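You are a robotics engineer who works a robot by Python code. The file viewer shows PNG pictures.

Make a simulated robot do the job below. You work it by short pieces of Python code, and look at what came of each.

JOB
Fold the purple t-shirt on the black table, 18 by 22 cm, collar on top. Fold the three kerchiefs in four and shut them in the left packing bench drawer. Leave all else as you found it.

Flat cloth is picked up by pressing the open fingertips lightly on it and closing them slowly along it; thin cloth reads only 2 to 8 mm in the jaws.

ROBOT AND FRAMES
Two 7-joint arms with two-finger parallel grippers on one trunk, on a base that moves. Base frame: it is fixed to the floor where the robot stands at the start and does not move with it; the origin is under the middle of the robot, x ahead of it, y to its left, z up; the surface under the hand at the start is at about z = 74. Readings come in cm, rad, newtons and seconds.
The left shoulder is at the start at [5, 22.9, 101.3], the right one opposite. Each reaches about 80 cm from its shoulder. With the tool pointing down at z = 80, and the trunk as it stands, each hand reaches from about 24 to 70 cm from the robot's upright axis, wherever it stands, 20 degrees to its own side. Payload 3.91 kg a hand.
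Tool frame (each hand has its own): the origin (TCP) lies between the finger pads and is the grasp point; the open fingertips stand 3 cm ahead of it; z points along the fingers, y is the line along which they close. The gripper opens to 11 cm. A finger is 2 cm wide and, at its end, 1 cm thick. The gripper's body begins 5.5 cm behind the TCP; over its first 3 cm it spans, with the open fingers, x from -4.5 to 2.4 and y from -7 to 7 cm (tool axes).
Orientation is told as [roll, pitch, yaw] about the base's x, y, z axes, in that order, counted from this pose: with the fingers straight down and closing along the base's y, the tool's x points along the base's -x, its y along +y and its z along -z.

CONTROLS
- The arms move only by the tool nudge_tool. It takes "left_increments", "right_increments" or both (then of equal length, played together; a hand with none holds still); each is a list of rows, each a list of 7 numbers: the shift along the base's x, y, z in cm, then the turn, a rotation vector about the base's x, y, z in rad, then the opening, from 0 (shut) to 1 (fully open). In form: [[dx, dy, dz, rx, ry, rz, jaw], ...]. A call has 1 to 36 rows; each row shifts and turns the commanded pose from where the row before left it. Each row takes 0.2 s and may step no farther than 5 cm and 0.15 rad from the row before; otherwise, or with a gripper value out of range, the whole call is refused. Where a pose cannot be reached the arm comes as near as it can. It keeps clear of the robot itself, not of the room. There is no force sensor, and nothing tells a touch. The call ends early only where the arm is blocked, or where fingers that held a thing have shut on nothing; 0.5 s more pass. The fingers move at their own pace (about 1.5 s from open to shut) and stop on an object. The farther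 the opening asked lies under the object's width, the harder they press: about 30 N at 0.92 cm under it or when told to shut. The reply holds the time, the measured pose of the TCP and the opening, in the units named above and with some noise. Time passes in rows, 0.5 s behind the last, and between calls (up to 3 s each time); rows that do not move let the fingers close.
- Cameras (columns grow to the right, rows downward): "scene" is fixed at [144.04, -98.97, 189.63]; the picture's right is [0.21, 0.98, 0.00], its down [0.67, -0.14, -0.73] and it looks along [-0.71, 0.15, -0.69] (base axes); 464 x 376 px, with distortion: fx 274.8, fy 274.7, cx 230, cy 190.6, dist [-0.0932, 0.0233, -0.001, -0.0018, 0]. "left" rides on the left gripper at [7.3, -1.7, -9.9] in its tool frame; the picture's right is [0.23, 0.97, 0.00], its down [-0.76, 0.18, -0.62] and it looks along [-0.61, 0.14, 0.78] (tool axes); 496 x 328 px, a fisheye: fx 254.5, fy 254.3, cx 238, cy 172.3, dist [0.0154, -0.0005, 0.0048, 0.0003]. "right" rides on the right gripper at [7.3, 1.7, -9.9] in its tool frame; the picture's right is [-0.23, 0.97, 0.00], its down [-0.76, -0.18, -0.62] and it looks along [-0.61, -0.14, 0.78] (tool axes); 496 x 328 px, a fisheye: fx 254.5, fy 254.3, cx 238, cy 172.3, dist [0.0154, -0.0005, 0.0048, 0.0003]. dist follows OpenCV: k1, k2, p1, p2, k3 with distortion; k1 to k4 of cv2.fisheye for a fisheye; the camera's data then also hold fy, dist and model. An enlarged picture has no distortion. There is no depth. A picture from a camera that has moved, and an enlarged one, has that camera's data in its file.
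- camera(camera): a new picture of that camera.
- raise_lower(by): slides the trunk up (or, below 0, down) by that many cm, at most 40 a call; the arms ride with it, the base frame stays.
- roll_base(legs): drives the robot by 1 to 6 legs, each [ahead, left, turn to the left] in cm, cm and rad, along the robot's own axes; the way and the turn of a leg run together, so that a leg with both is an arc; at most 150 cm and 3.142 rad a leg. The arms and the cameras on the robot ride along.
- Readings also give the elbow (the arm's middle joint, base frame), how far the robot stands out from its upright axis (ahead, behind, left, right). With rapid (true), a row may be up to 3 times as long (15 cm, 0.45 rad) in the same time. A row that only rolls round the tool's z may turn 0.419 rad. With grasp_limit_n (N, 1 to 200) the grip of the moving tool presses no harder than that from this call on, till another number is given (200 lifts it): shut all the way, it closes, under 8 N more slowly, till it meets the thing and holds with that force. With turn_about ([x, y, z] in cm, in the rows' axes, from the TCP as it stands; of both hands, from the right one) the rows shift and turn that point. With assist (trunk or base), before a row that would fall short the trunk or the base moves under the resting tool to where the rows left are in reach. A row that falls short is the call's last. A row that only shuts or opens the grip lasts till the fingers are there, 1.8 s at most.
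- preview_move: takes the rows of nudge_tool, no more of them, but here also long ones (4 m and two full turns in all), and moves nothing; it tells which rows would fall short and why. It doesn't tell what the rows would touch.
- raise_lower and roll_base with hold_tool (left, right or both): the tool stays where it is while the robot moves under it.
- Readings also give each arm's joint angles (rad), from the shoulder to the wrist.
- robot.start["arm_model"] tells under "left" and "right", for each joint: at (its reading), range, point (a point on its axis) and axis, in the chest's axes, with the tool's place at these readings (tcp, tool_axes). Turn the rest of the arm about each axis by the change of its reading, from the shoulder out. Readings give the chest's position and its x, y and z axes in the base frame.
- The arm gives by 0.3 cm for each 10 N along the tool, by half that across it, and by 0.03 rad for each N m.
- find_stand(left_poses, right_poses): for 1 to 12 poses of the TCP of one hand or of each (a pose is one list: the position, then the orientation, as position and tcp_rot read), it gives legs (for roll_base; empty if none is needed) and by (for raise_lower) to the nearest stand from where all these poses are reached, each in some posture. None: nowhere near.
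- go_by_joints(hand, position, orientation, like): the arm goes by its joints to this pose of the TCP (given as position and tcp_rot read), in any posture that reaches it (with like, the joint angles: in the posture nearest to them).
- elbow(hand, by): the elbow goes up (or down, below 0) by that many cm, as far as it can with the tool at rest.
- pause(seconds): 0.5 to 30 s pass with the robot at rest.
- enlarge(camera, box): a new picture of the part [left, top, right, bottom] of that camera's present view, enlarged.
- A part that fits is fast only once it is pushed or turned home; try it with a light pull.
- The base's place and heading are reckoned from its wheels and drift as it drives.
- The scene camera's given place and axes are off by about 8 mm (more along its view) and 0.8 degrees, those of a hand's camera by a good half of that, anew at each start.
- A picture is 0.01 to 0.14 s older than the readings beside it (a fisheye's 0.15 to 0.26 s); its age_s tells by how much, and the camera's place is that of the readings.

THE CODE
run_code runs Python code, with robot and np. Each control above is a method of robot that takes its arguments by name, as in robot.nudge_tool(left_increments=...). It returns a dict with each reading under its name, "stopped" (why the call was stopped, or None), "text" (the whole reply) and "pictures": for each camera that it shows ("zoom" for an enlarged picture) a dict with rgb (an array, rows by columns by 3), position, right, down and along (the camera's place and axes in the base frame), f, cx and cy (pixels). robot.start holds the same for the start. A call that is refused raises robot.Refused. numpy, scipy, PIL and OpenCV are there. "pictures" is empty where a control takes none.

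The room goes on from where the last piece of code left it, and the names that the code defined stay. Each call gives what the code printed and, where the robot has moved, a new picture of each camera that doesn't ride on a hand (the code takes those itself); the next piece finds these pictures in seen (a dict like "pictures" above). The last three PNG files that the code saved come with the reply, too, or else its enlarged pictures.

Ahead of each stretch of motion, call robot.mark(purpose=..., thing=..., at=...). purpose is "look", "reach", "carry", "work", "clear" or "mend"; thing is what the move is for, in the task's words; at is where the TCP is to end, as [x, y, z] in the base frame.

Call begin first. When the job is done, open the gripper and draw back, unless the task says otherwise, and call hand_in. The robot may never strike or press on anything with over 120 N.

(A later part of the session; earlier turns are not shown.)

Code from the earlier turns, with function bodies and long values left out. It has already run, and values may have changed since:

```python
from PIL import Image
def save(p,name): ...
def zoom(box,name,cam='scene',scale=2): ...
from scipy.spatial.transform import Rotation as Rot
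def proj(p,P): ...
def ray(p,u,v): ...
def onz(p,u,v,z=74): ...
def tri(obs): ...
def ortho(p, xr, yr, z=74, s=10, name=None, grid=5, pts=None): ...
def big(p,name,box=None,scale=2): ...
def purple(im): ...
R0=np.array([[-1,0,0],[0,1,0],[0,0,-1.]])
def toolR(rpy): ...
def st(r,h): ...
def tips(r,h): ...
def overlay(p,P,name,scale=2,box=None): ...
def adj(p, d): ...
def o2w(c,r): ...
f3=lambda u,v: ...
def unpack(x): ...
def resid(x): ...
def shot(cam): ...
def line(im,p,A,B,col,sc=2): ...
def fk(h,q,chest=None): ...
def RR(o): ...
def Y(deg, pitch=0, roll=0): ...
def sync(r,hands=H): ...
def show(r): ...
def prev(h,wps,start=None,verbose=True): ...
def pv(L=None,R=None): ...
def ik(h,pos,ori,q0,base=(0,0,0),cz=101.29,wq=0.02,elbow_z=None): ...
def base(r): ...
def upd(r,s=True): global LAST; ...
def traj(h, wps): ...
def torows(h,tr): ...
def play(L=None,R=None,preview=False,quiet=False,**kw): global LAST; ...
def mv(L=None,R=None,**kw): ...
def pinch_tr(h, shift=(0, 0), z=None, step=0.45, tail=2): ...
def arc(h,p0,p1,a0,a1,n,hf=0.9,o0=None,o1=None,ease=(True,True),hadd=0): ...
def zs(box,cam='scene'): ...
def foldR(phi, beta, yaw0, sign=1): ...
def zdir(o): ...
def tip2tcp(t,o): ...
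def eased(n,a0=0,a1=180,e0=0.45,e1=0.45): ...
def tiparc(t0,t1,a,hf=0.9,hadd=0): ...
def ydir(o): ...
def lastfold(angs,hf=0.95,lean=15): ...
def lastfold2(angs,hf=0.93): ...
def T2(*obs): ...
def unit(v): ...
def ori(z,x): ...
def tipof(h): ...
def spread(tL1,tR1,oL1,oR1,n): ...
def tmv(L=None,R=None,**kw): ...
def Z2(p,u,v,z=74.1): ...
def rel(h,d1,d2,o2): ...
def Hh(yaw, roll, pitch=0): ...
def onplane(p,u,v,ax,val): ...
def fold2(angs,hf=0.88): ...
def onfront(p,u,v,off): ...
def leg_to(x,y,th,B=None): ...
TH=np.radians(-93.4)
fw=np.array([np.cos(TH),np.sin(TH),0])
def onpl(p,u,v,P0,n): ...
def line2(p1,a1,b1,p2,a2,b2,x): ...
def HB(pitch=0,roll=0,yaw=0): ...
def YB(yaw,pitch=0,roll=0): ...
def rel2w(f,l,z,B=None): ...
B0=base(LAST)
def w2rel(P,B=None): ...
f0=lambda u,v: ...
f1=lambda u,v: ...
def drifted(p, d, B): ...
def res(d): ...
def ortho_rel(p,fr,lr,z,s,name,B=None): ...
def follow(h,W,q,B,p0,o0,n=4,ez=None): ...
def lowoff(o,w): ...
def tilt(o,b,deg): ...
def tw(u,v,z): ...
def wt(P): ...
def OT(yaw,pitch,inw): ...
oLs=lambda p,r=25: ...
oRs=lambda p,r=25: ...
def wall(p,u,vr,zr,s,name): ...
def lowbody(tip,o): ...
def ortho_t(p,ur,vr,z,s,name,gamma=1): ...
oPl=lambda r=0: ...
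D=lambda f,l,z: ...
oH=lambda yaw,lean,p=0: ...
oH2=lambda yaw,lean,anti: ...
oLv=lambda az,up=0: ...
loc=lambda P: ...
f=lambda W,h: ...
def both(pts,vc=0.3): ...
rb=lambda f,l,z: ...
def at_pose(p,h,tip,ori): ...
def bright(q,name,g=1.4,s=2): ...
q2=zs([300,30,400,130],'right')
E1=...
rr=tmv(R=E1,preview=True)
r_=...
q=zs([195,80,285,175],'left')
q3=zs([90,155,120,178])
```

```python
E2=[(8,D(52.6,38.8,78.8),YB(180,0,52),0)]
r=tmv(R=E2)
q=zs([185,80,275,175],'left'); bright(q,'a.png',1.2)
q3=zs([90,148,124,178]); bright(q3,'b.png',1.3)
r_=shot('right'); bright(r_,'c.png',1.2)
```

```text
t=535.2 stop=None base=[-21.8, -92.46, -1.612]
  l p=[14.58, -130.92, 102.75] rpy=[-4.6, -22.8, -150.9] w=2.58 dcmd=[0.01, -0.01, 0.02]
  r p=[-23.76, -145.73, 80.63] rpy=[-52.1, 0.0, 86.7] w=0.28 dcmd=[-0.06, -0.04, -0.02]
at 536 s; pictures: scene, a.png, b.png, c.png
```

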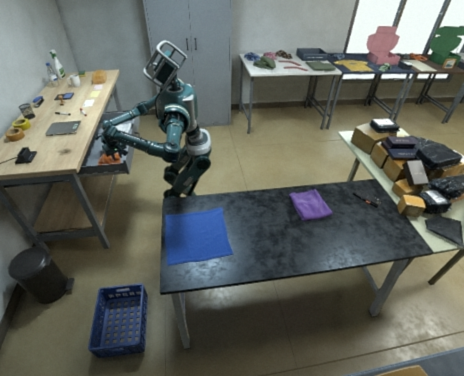

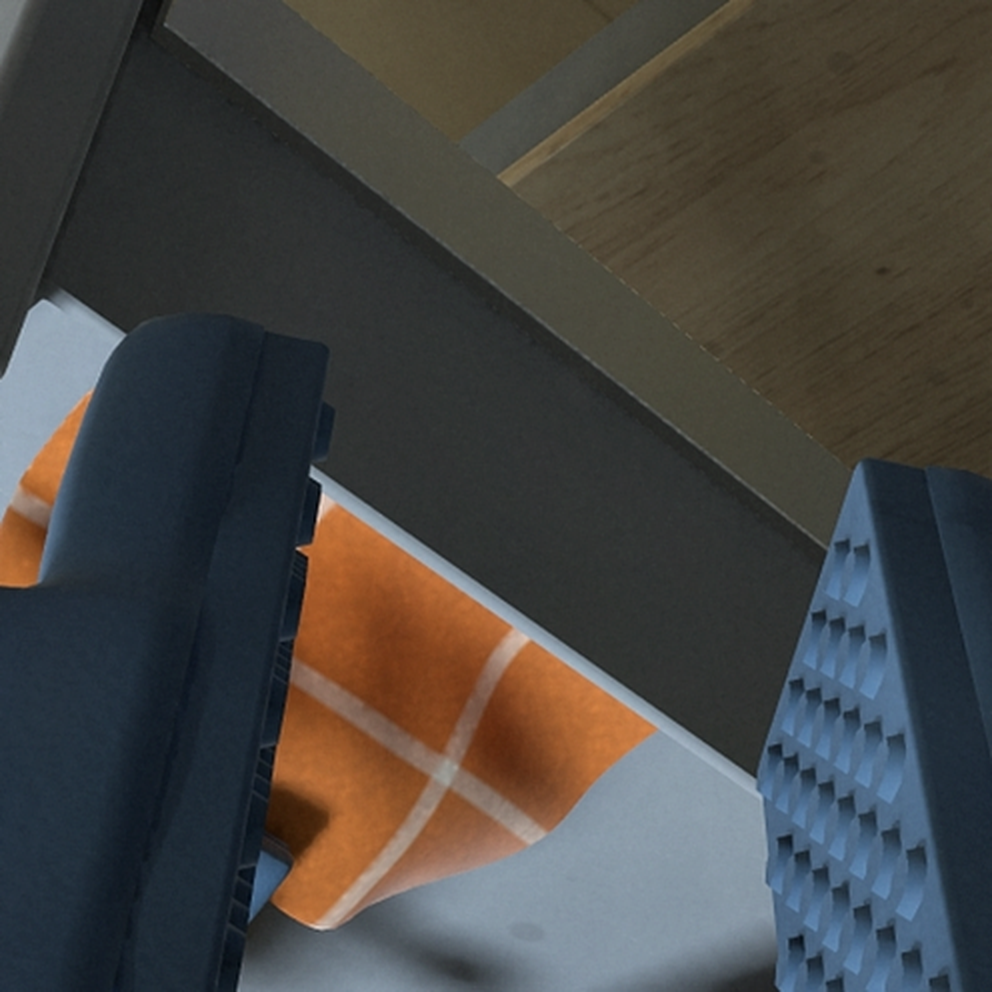

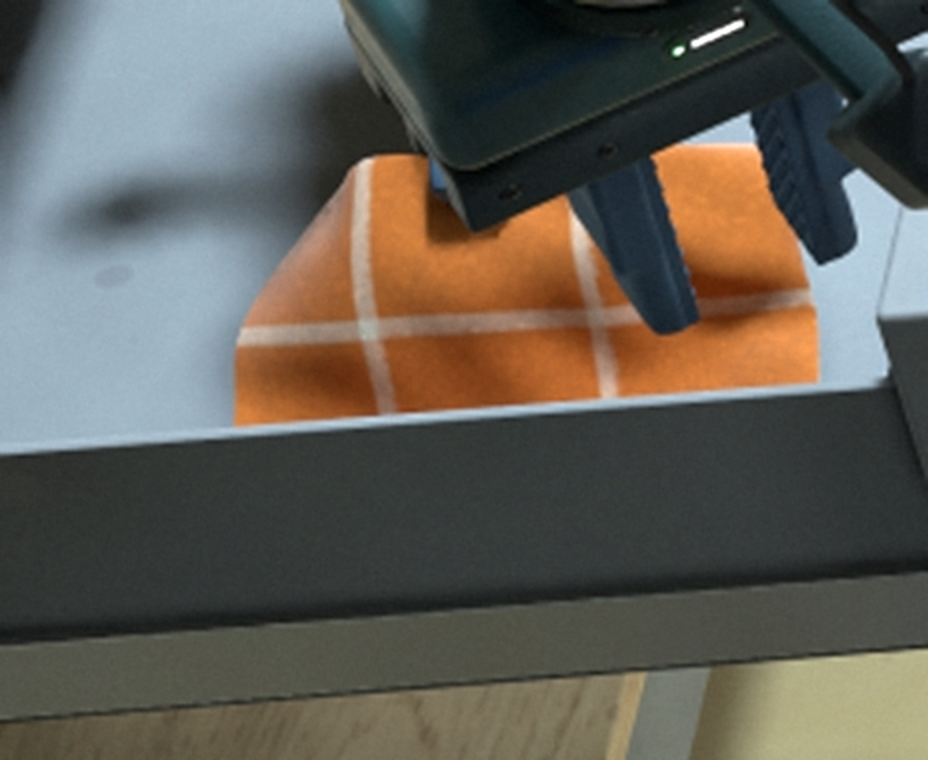

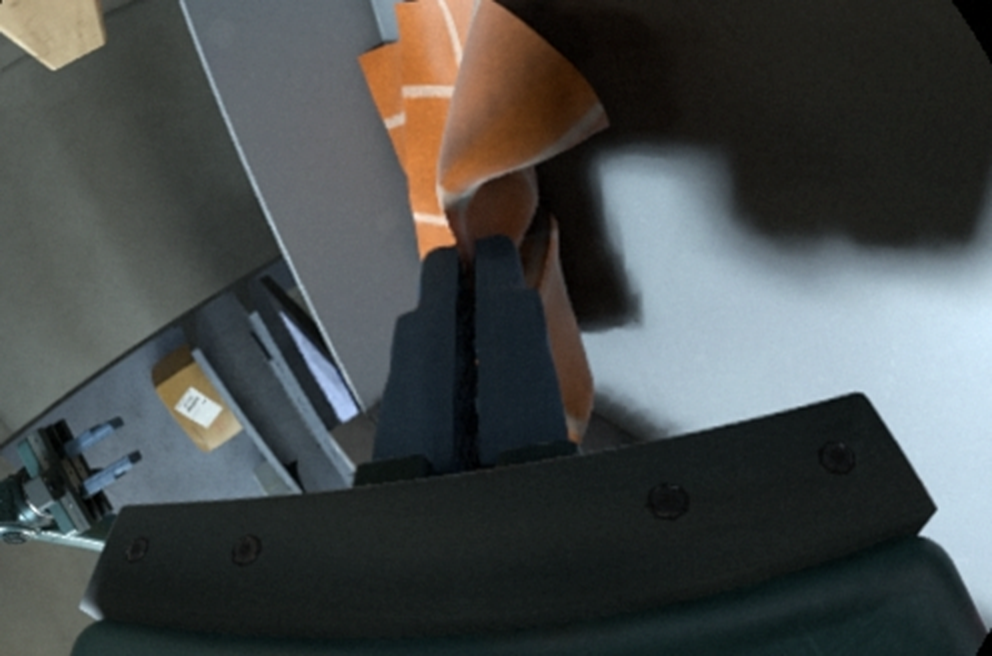

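```python
E3=[(4,D(52.6,34,76.4),YB(180,0,52),0),(6,D(52.6,27.8,74.9),YB(180,0,50),0)]
LE=[(10,D(42,53,97),YB(-35,-10,-15),2.6)]
rr=tmv(L=LE,R=E3,preview=True)
if 'short' not in rr['text']:
    robot.mark(purpose='carry',thing='orange kerchief',at=[float(v) for v in tip2tcp(D(52.6,27.8,74.9),YB(180,0,50))])
    r=tmv(L=LE,R=E3)
    l=shot('left'); q=zs([110,20,260,140],'left'); big(q,'a.png')
    q3=zs([98,142,128,170]); big(q3,'b.png')
    ortho_rel(l,(38,66),(18,54),73.2,25,'c.png',B0)
```

```text
preview: every row is in reach
left 10 rows; max step 2.81 cm 0.044 rad
right 10 rows; max step 1.64 cm 0.006 rad
t=538.1 stop=None base=[-21.8, -92.46, -1.612]
  l p=[-5.71, -135.59, 99.88] rpy=[-6.8, -16.6, -126.2] w=2.58 dcmd=[0.03, 0.02, 0.03]
  r p=[-34.73, -145.04, 76.83] rpy=[-50.2, -0.1, 86.7] w=0.28 dcmd=[-0.12, -0.0, 0.0]
at 538 s; pictures: scene, a.png, b.png, c.png
```

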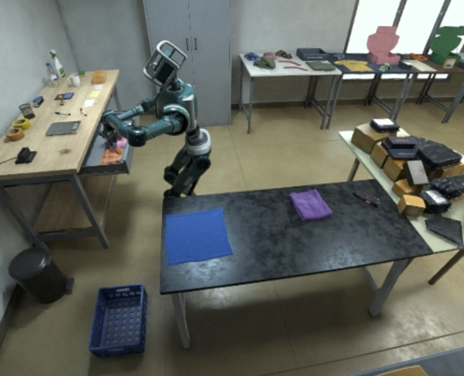

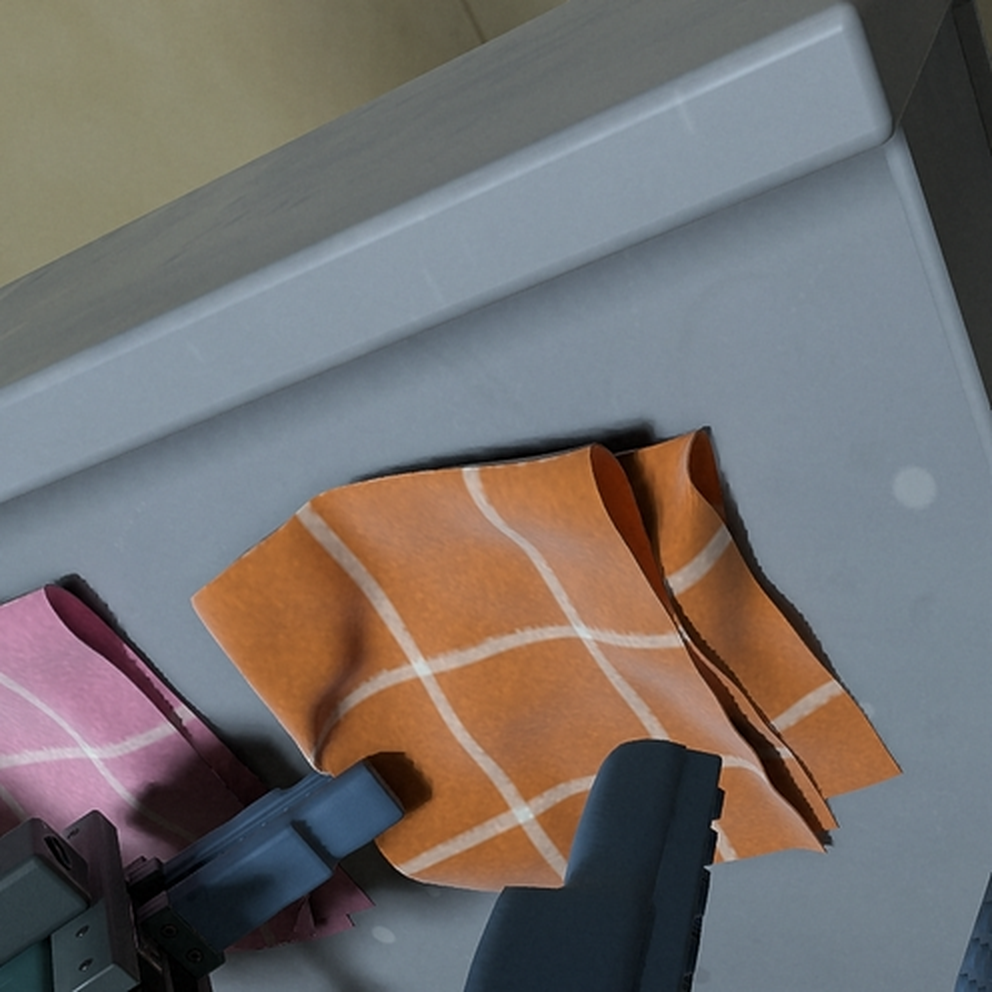

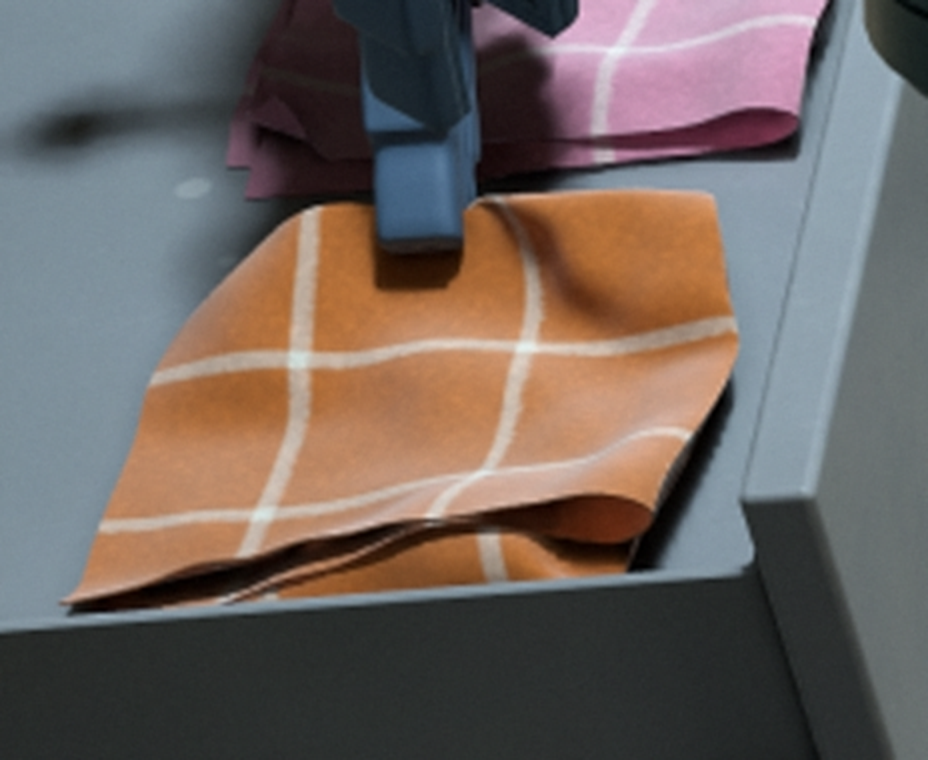

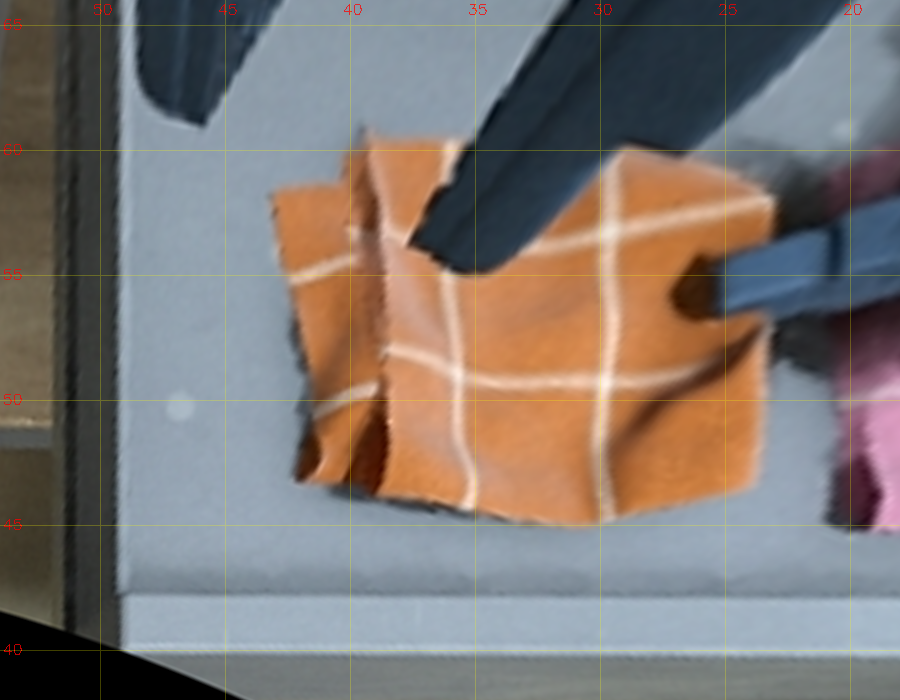

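```python
REL=[(2,D(52.6,27.8,74.9),YB(180,0,50),1.6),(4,D(52.6,24.6,76.7),YB(180,0,48),1.6),(5,D(51,20.5,87),YB(165,-3,30),1.6),(5,D(48,18,94),YB(135,-8,12),1.6)]
rr=tmv(R=REL,preview=True)
if 'short' not in rr['text']:
    robot.mark(purpose='clear',thing='orange kerchief',at=[float(v) for v in tip2tcp(D(48,18,94),YB(135,-8,12))])
    r=tmv(R=REL)
    l=shot('left'); q=zs([60,20,260,160],'left'); big(q,'a.png')
    q3=zs([96,122,140,172]); big(q3,'b.png')
    r_=shot('right'); big(r_,'c.png')
```

```text
preview: every row is in reach
right 16 rows; max step 2.75 cm 0.118 rad
t=542.1 stop=None base=[-21.8, -92.46, -1.612]
  l p=[-5.72, -135.57, 99.88] rpy=[-6.8, -16.6, -126.3] w=2.58 dcmd=[0.02, 0.04, 0.03]
  r p=[-42.56, -139.58, 96.88] rpy=[-14.4, -2.9, 41.2] w=1.59 dcmd=[-0.14, -0.03, -0.03]
at 542 s; pictures: scene, a.png, b.png, c.png
```

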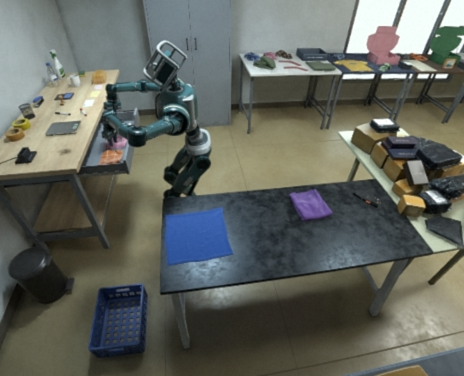

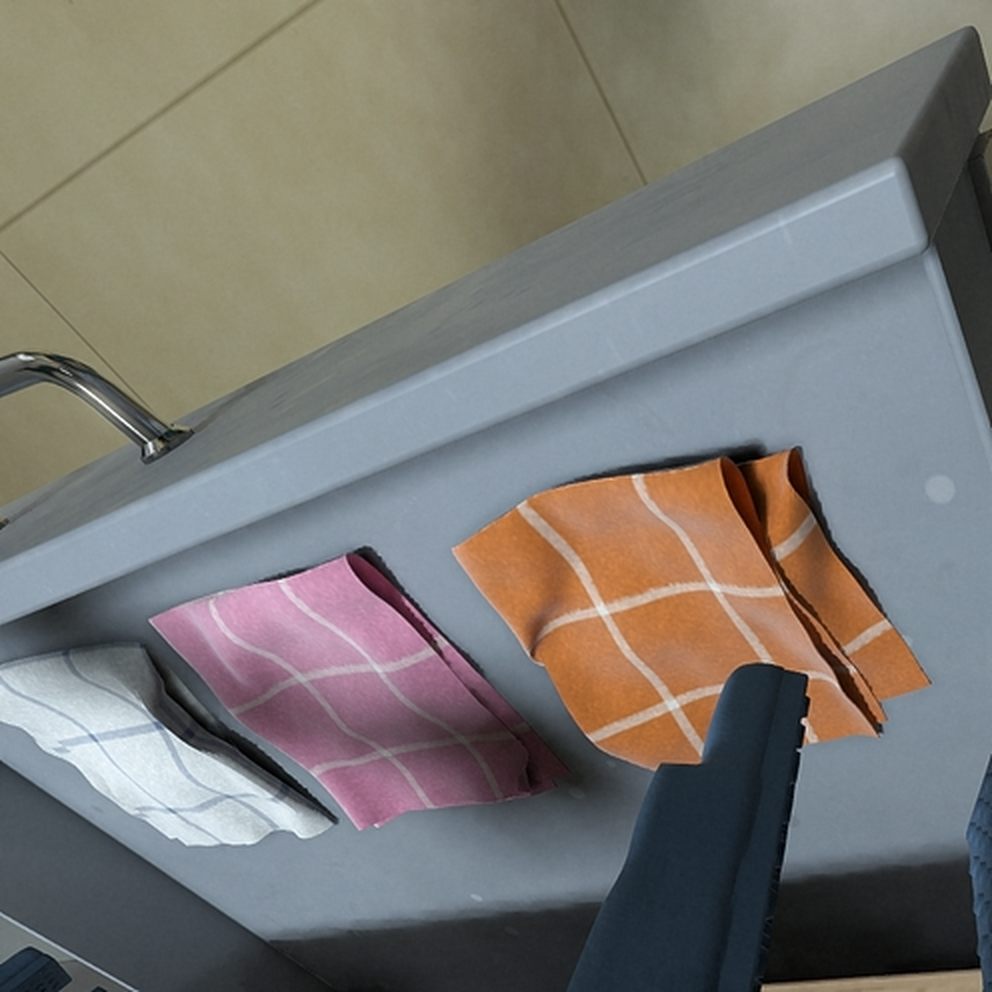

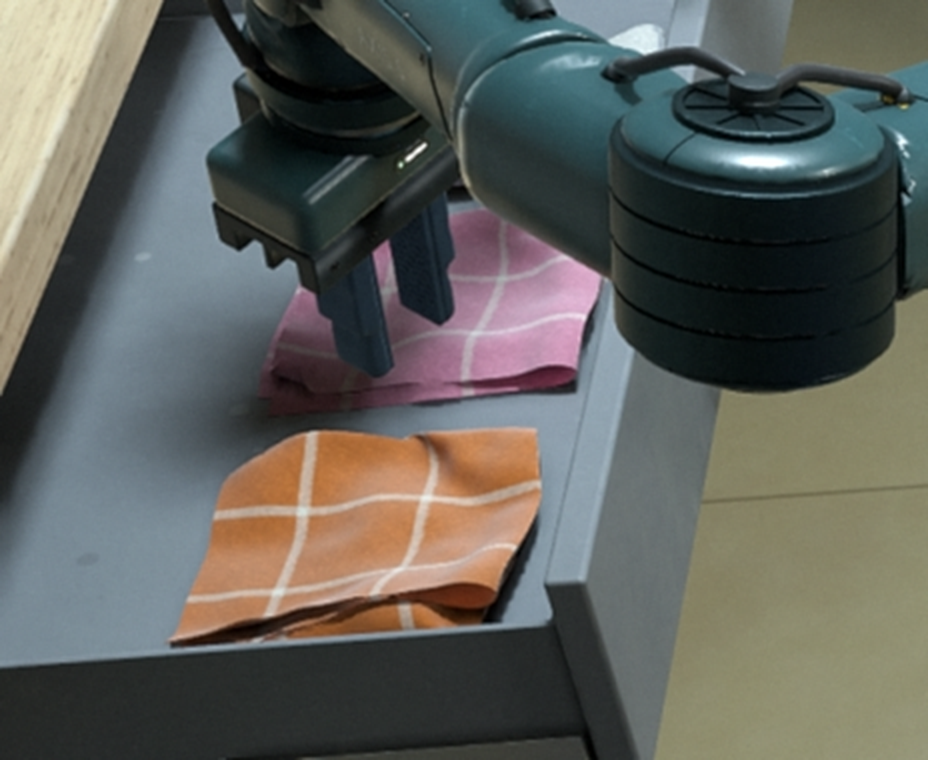

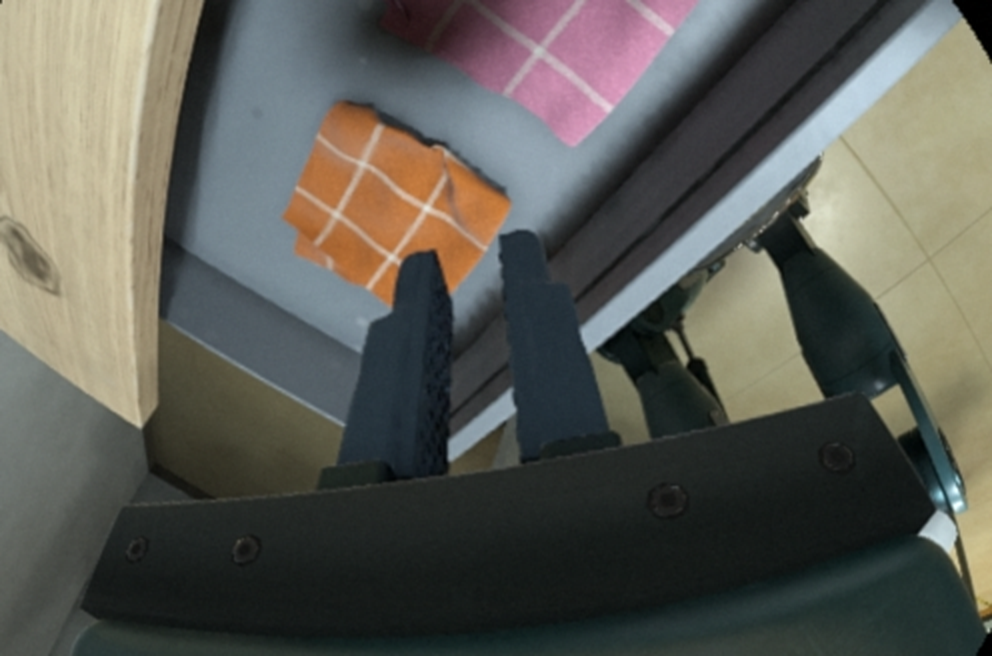

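```python
ql=zs([140,70,260,140],'left'); big(ql,'a.png')
qr=zs([130,40,270,170],'right'); big(qr,'b.png')
qs=zs([100,145,126,168]); big(qs,'c.png')
```

```text
at 542 s; pictures: a.png, b.png, c.png
```

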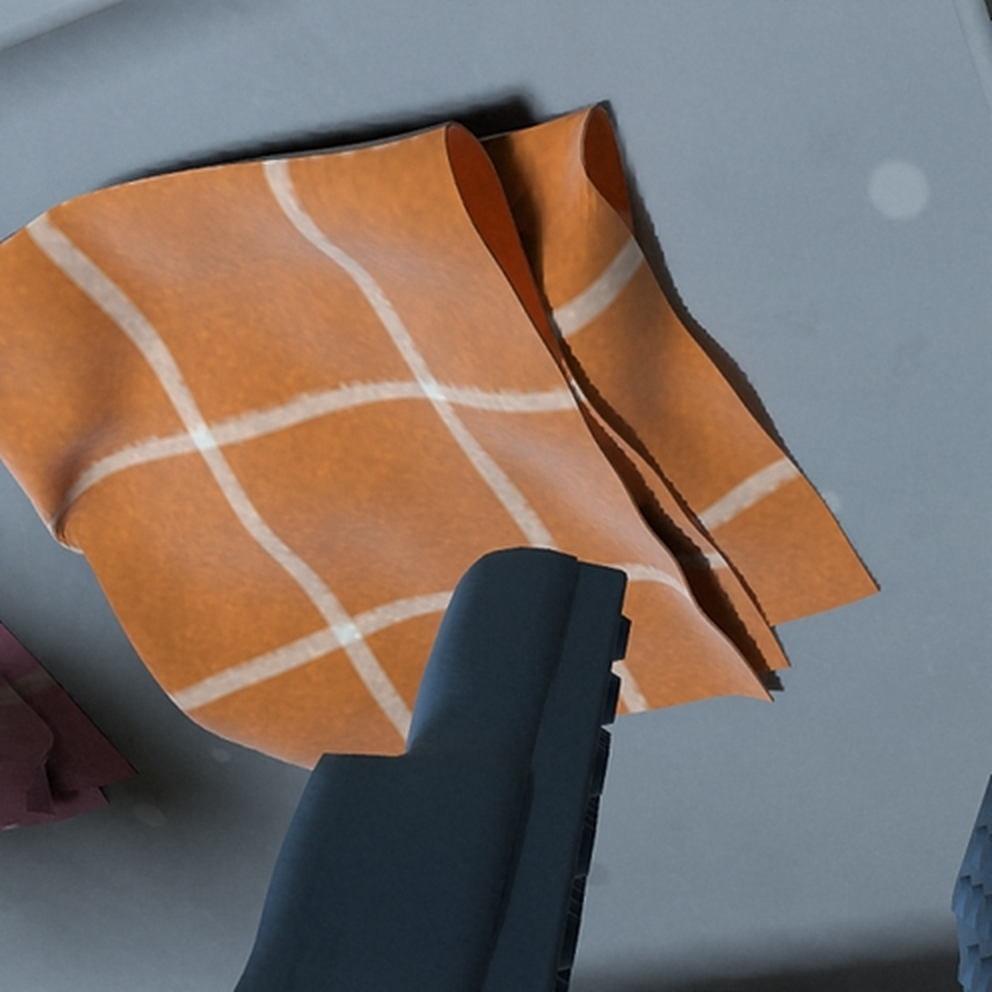

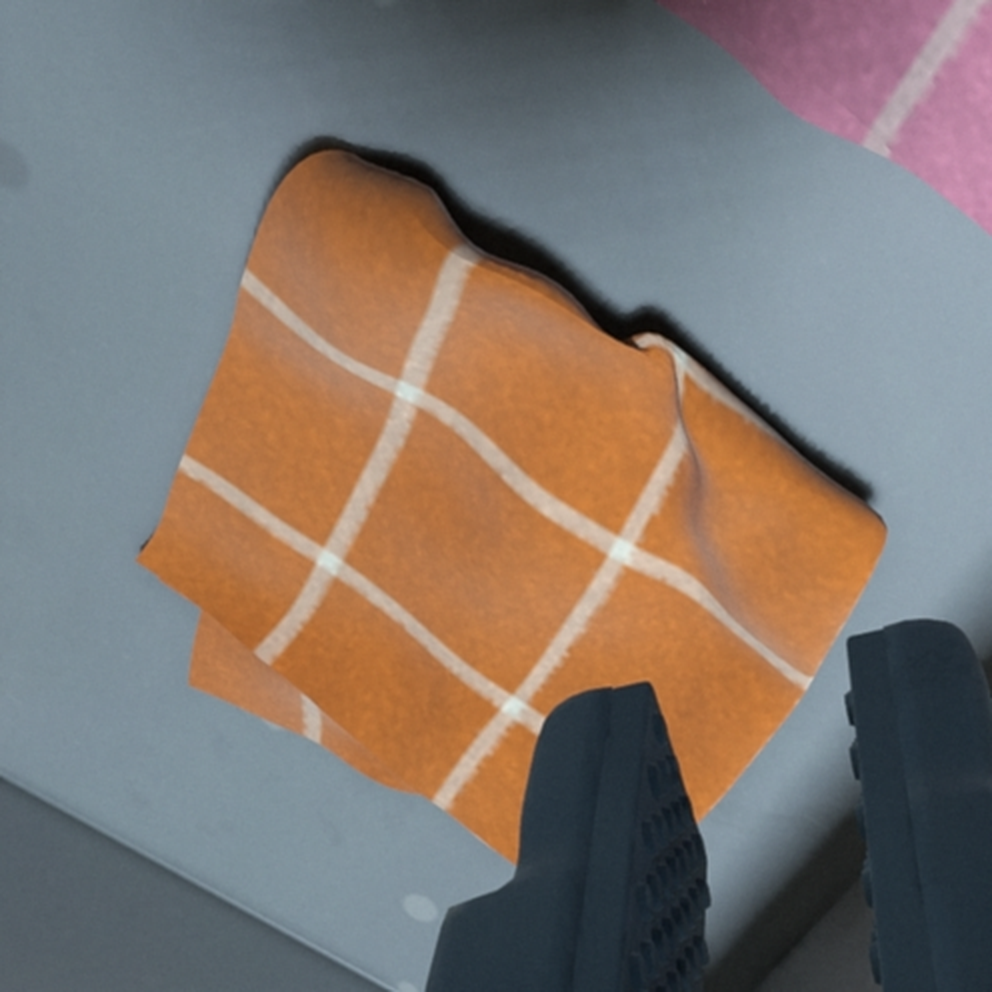

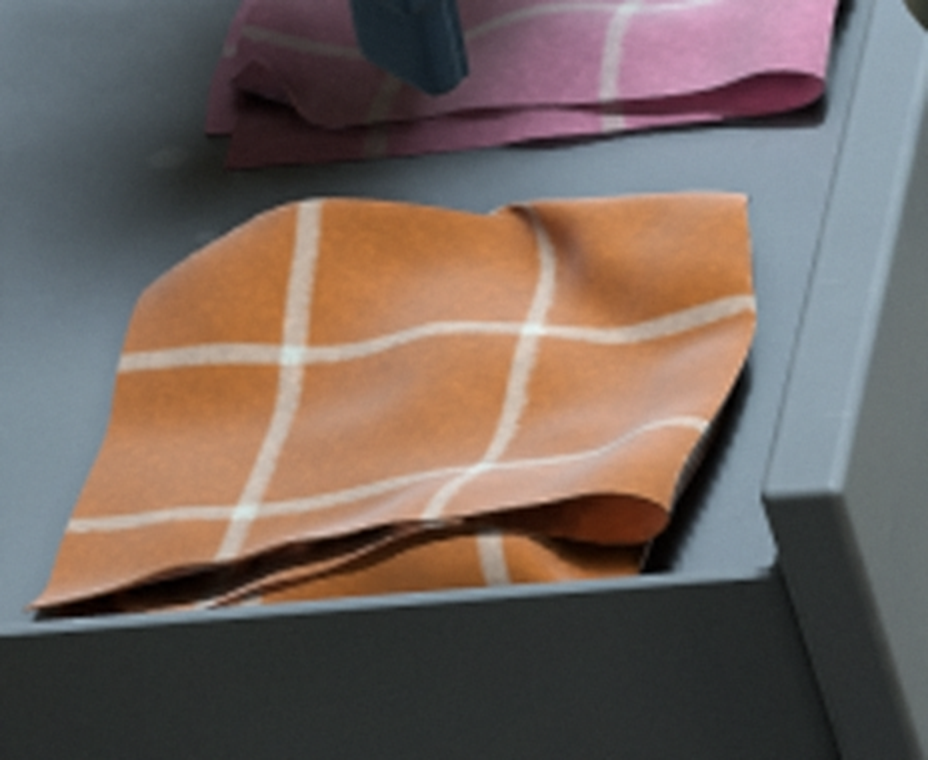

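```python
def TD(*obs):
    X,e=tri([(p,u/2-0.25,v/2-0.25) for p,u,v in obs]); return np.round(w2rel(X,B0),1),np.round(e,2)
pts={'x near-right':((203,437),(622,550)),'x near-left':((430,390),(513,705)),'x far-right':((347,633),(408,392)),'top corner':((773,700),(139,560)),'bottom corner':((879,590),(190,683)),'hem stripe near':((577,400),(440,802)),'hem stripe far':((690,592),(262,657)),'spine stripe':((35,225),(808,684)),'spot':((898,190),(420,908)),'far edge stripe':((637,710),(182,464))}
for k,(a,b) in pts.items(): print(k,*TD((ql,*a),(qr,*b)))
```

```text
x near-right [49.9 30.8 74.2] [0.09 0.09]
x near-left [50.3 36.5 74.3] [0.09 0.09]
x far-right [55.7 30.5 73.9] [0.1 0.1]
top corner [60.3 39.7 73.6] [0.15 0.15]
bottom corner [58.2 43.2 73.2] [0.13 0.13]
hem stripe near [50.7 40.  75.3] [0.18 0.18]
hem stripe far [56.4 39.6 74.4] [0.08 0.08]
spine stripe [44.7 30.8 74.6] [0.11 0.11]
spot [49.7 46.8 73.1] [0.15 0.15]
far edge stripe [60.  36.2 73.5] [0.09 0.09]
at 542 s; pictures: none, as the robot has not moved
```

```python
def ZD(p,u,v,z): return np.round(w2rel(onz(p,u/2-0.25,v/2-0.25,z),B0),2)
print('left cam')
for k,(u,v,z) in {'low corner':(879,590,73.2),'low far edge':(775,626,73.2),'low hem stripe':(790,468,73.3),'low spine':(600,105,73.8),'L2 corner':(790,665,73.4),'L1 corner':(773,700,73.6),'L1 edge':(730,697,73.6),'L1 stripe':(637,710,73.5),'L1 spine':(450,125,75.3)}.items(): print(k,ZD(ql,u,v,z))
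print('right cam')
for k,(u,v,z) in {'low corner':(190,683,73.2),'low far edge':(203,610,73.2),'L1 corner':(139,560,73.6),'L1 edge':(160,520,73.6),'L1 stripe':(182,464,73.5),'stripe2':(245,278,73.6),'ridge far':(310,152,73.8),'ridge mid':(640,340,74),'ridge near':(886,530,74.5)}.items(): print(k,ZD(qr,u,v,z))
q=zs([140,85,185,140],'right'); big(q,'a.png')
q=zs([205,105,255,140],'left'); big(q,'b.png')
```

```text
left cam
low corner [58.32 43.2  73.2 ]
low far edge [58.69 40.46 73.2 ]
low hem stripe [54.74 42.56 73.3 ]
low spine [46.41 42.49 73.8 ]
L2 corner [59.71 40.45 73.4 ]
L1 corner [60.47 39.72 73.6 ]
L1 edge [60.14 38.73 73.6 ]
L1 stripe [60.06 36.2  73.5 ]
L1 spine [45.34 40.44 75.3 ]
right cam
low corner [58.05 43.02 73.2 ]
low far edge [58.37 40.31 73.2 ]
L1 corner [60.15 39.55 73.6 ]
L1 edge [59.95 37.97 73.6 ]
L1 stripe [59.87 36.11 73.5 ]
stripe2 [59.73 30.53 73.6 ]
ridge far [59.19 27.   73.8 ]
ridge mid [51.72 26.2  74.  ]
ridge near [45.25 26.37 74.5 ]
at 542 s; pictures: a.png, b.png
```

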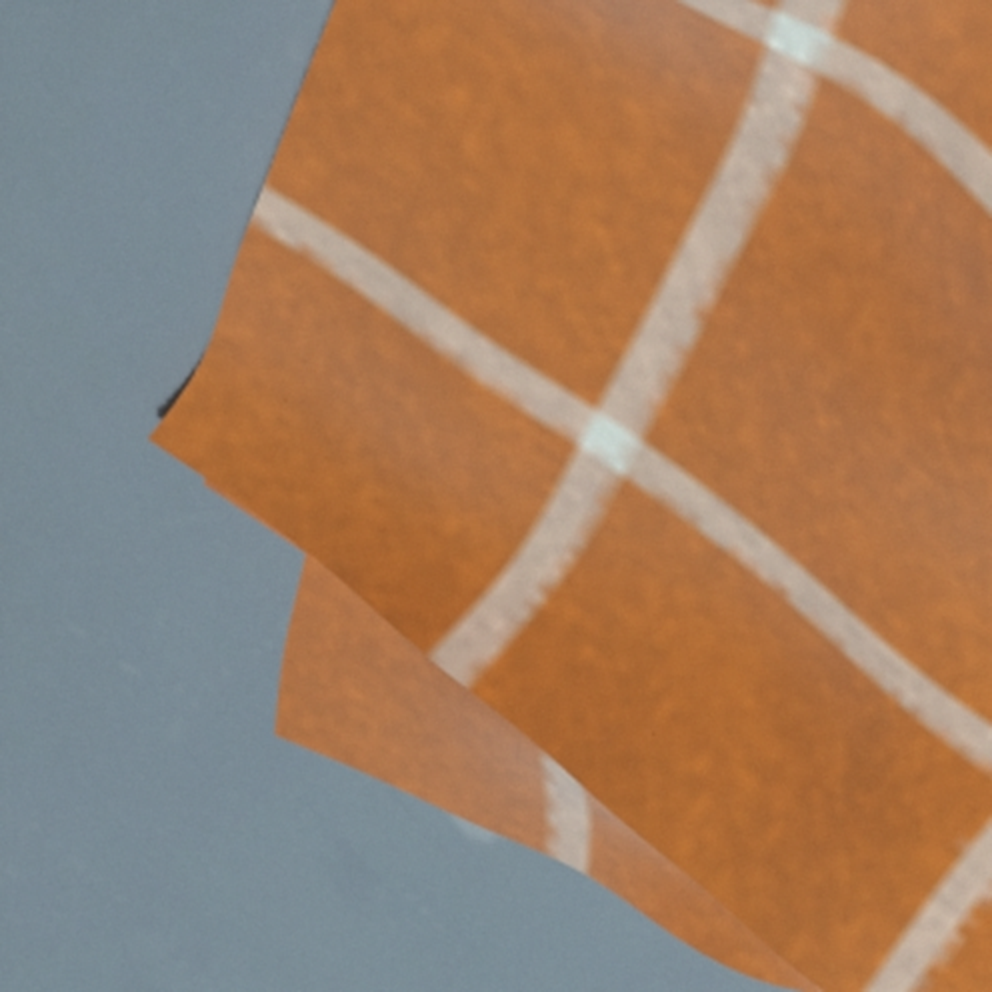

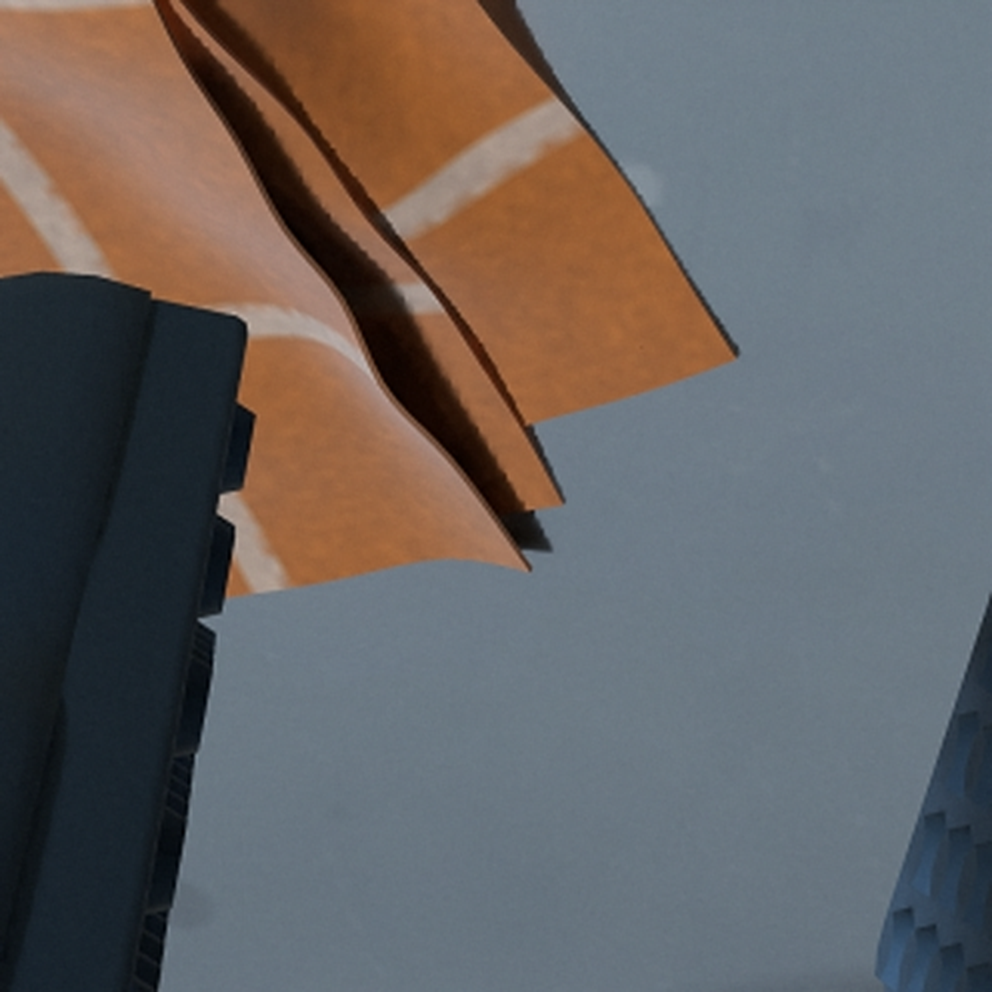

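```python
def up(q,name,box,g=1.3,size=1000):
    im=Image.fromarray(np.clip(np.asarray(q['rgb']).astype(float)*g,0,255).astype(np.uint8)); 
    if box: im=im.crop(box)
    im.resize((size,int(size*im.height/im.width)),Image.LANCZOS).save(name)
def avgz(box,cam,n=6):
    qs=[zs(box,cam) for _ in range(n)]; q=dict(qs[0]); q['rgb']=np.mean([np.asarray(a['rgb']).astype(float) for a in qs],0); return q
qa=avgz([185,55,240,110],'left'); up(qa,'a.png',None,1.5)
qb=avgz([200,85,250,130],'left'); up(qb,'b.png',None,1.5)
qc=avgz([100,154,124,168],'scene',10); up(qc,'c.png',None,1.6)
```

```text
at 542 s; pictures: a.png, b.png, c.png
```

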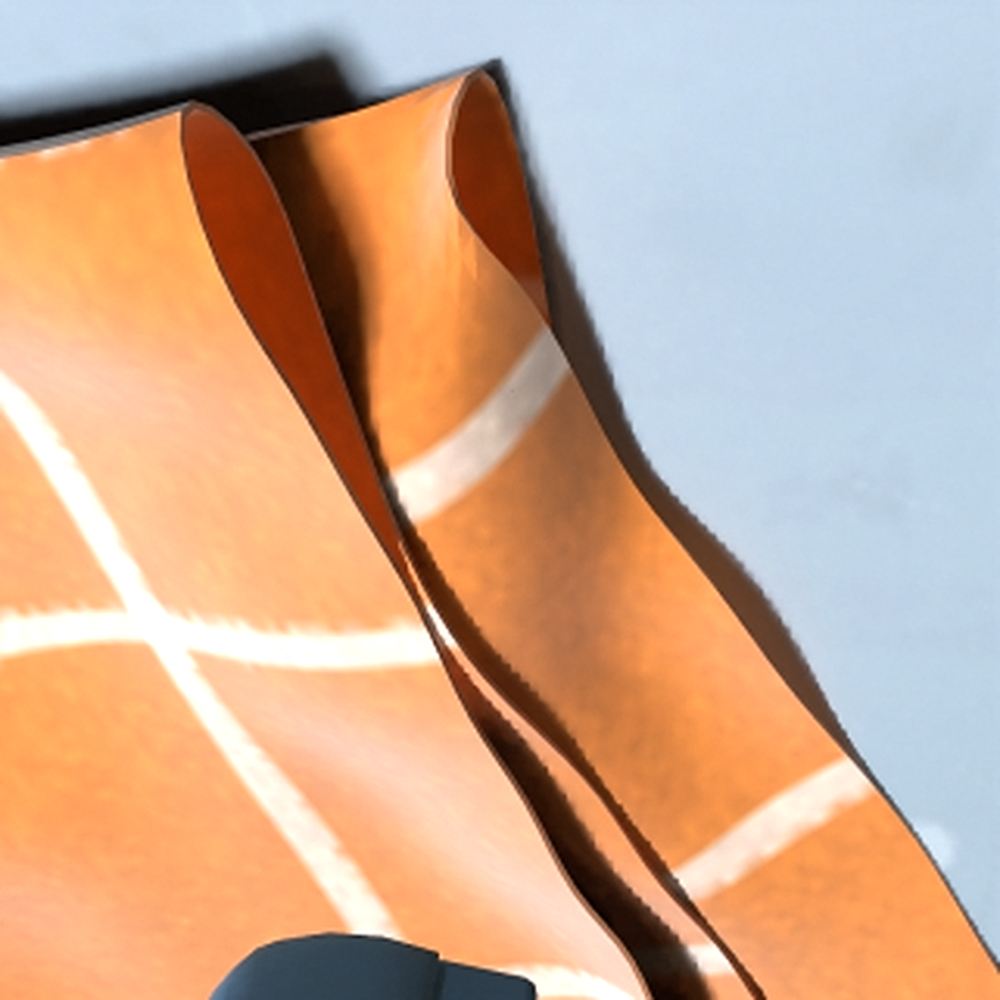

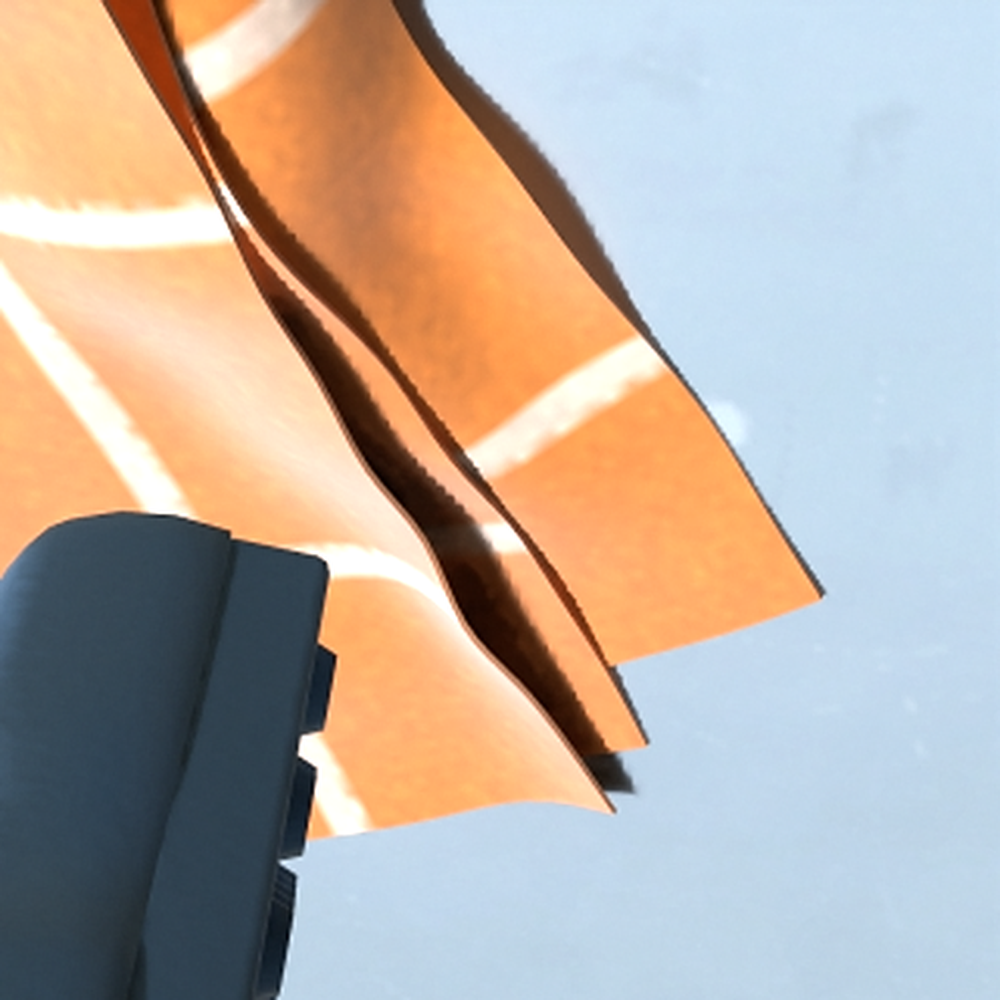

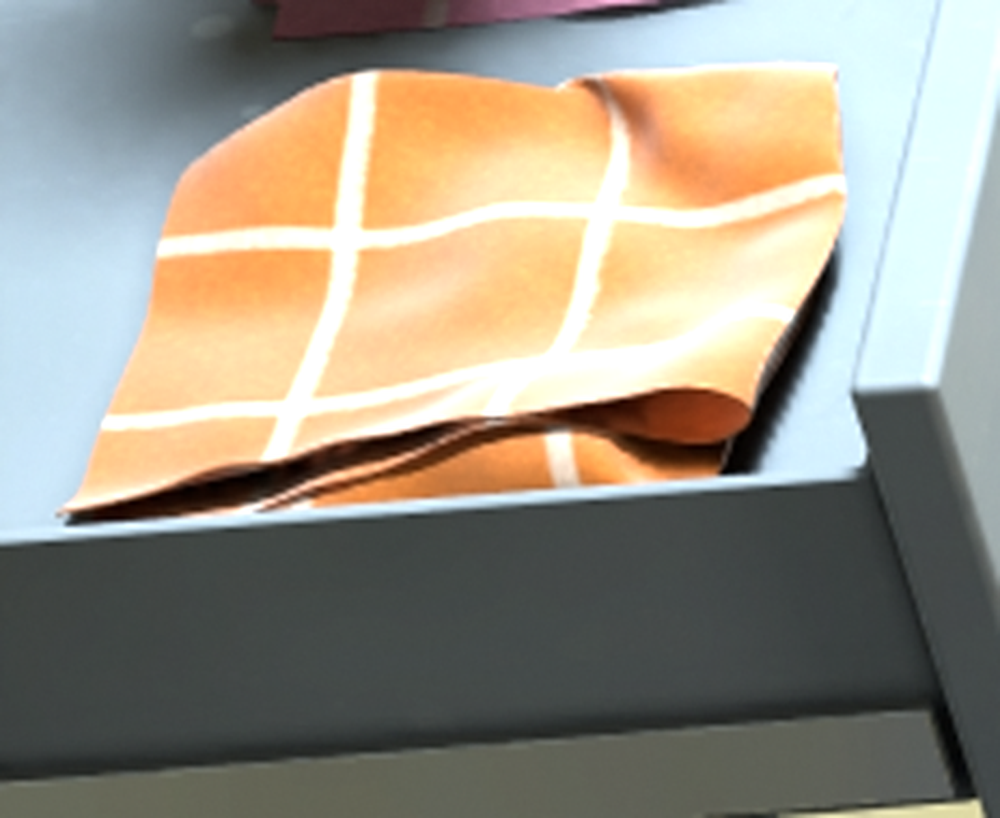

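```python
def pose2(Bp,w,psi,z,lean=-20,tilt=0.7):
    # Bp: contact of the right-side finger (drawer frame); returns tip centre and orientation
    o=Rot.from_euler('z',TH+np.radians(psi))*Rot.from_euler('x',-tilt,degrees=True)*Rot.from_euler('y',lean,degrees=True)
    Rm=o.as_matrix()@R0
    c=D(Bp[0],Bp[1],z)+Rm[:,1]*(w/2+0.5)-Rm[:,0]*1.0
    return c,o
w0=4.3; psi=22.5
c,o=pose2((59.35,37.8),w0,psi,74.5)
Rm=o.as_matrix()@R0
print('B',np.round(w2rel(c-Rm[:,1]*(w0/2+.5)+Rm[:,0],B0),2),'A',np.round(w2rel(c+Rm[:,1]*(w0/2+.5)+Rm[:,0],B0),2),'tip',np.round(w2rel(c,B0),2))
om=Rot.from_euler('z',TH+np.radians(8))*Rot.from_euler('y',-18,degrees=True)
LW=[(6,D(51,44.5,87),om,w0),(4,c+[0,0,4.2]-1.5*fw,o,w0),(3,c,o,w0)]
rr=tmv(L=LW,preview=True)
if 'short' not in rr['text']:
    robot.mark(purpose='mend',thing='orange kerchief',at=[float(v) for v in tip2tcp(c,o)])
    r=tmv(L=LW)
    l=shot('left'); big(l,'a.png')
    q=avgz([170,70,300,170],'left',3); up(q,'b.png',None,1.2)
    qr=zs([130,40,270,170],'right'); big(qr,'c.png')
```

```text
B [59.35 37.8  74.5 ] A [57.32 42.7  74.44] tip [59.2  40.61 74.81]
preview: every row is in reach
left 13 rows; max step 3.28 cm 0.126 rad
t=545.2 stop=None base=[-21.8, -92.46, -1.612]
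  l p=[-20.22, -151.49, 77.68] rpy=[-0.7, -20.0, -70.7] w=4.30 dcmd=[0.0, 0.06, 0.05]
  r p=[-42.53, -139.58, 96.88] rpy=[-14.4, -2.9, 41.2] w=1.59 dcmd=[-0.11, -0.03, -0.03]
at 545 s; pictures: scene, a.png, b.png, c.png
```

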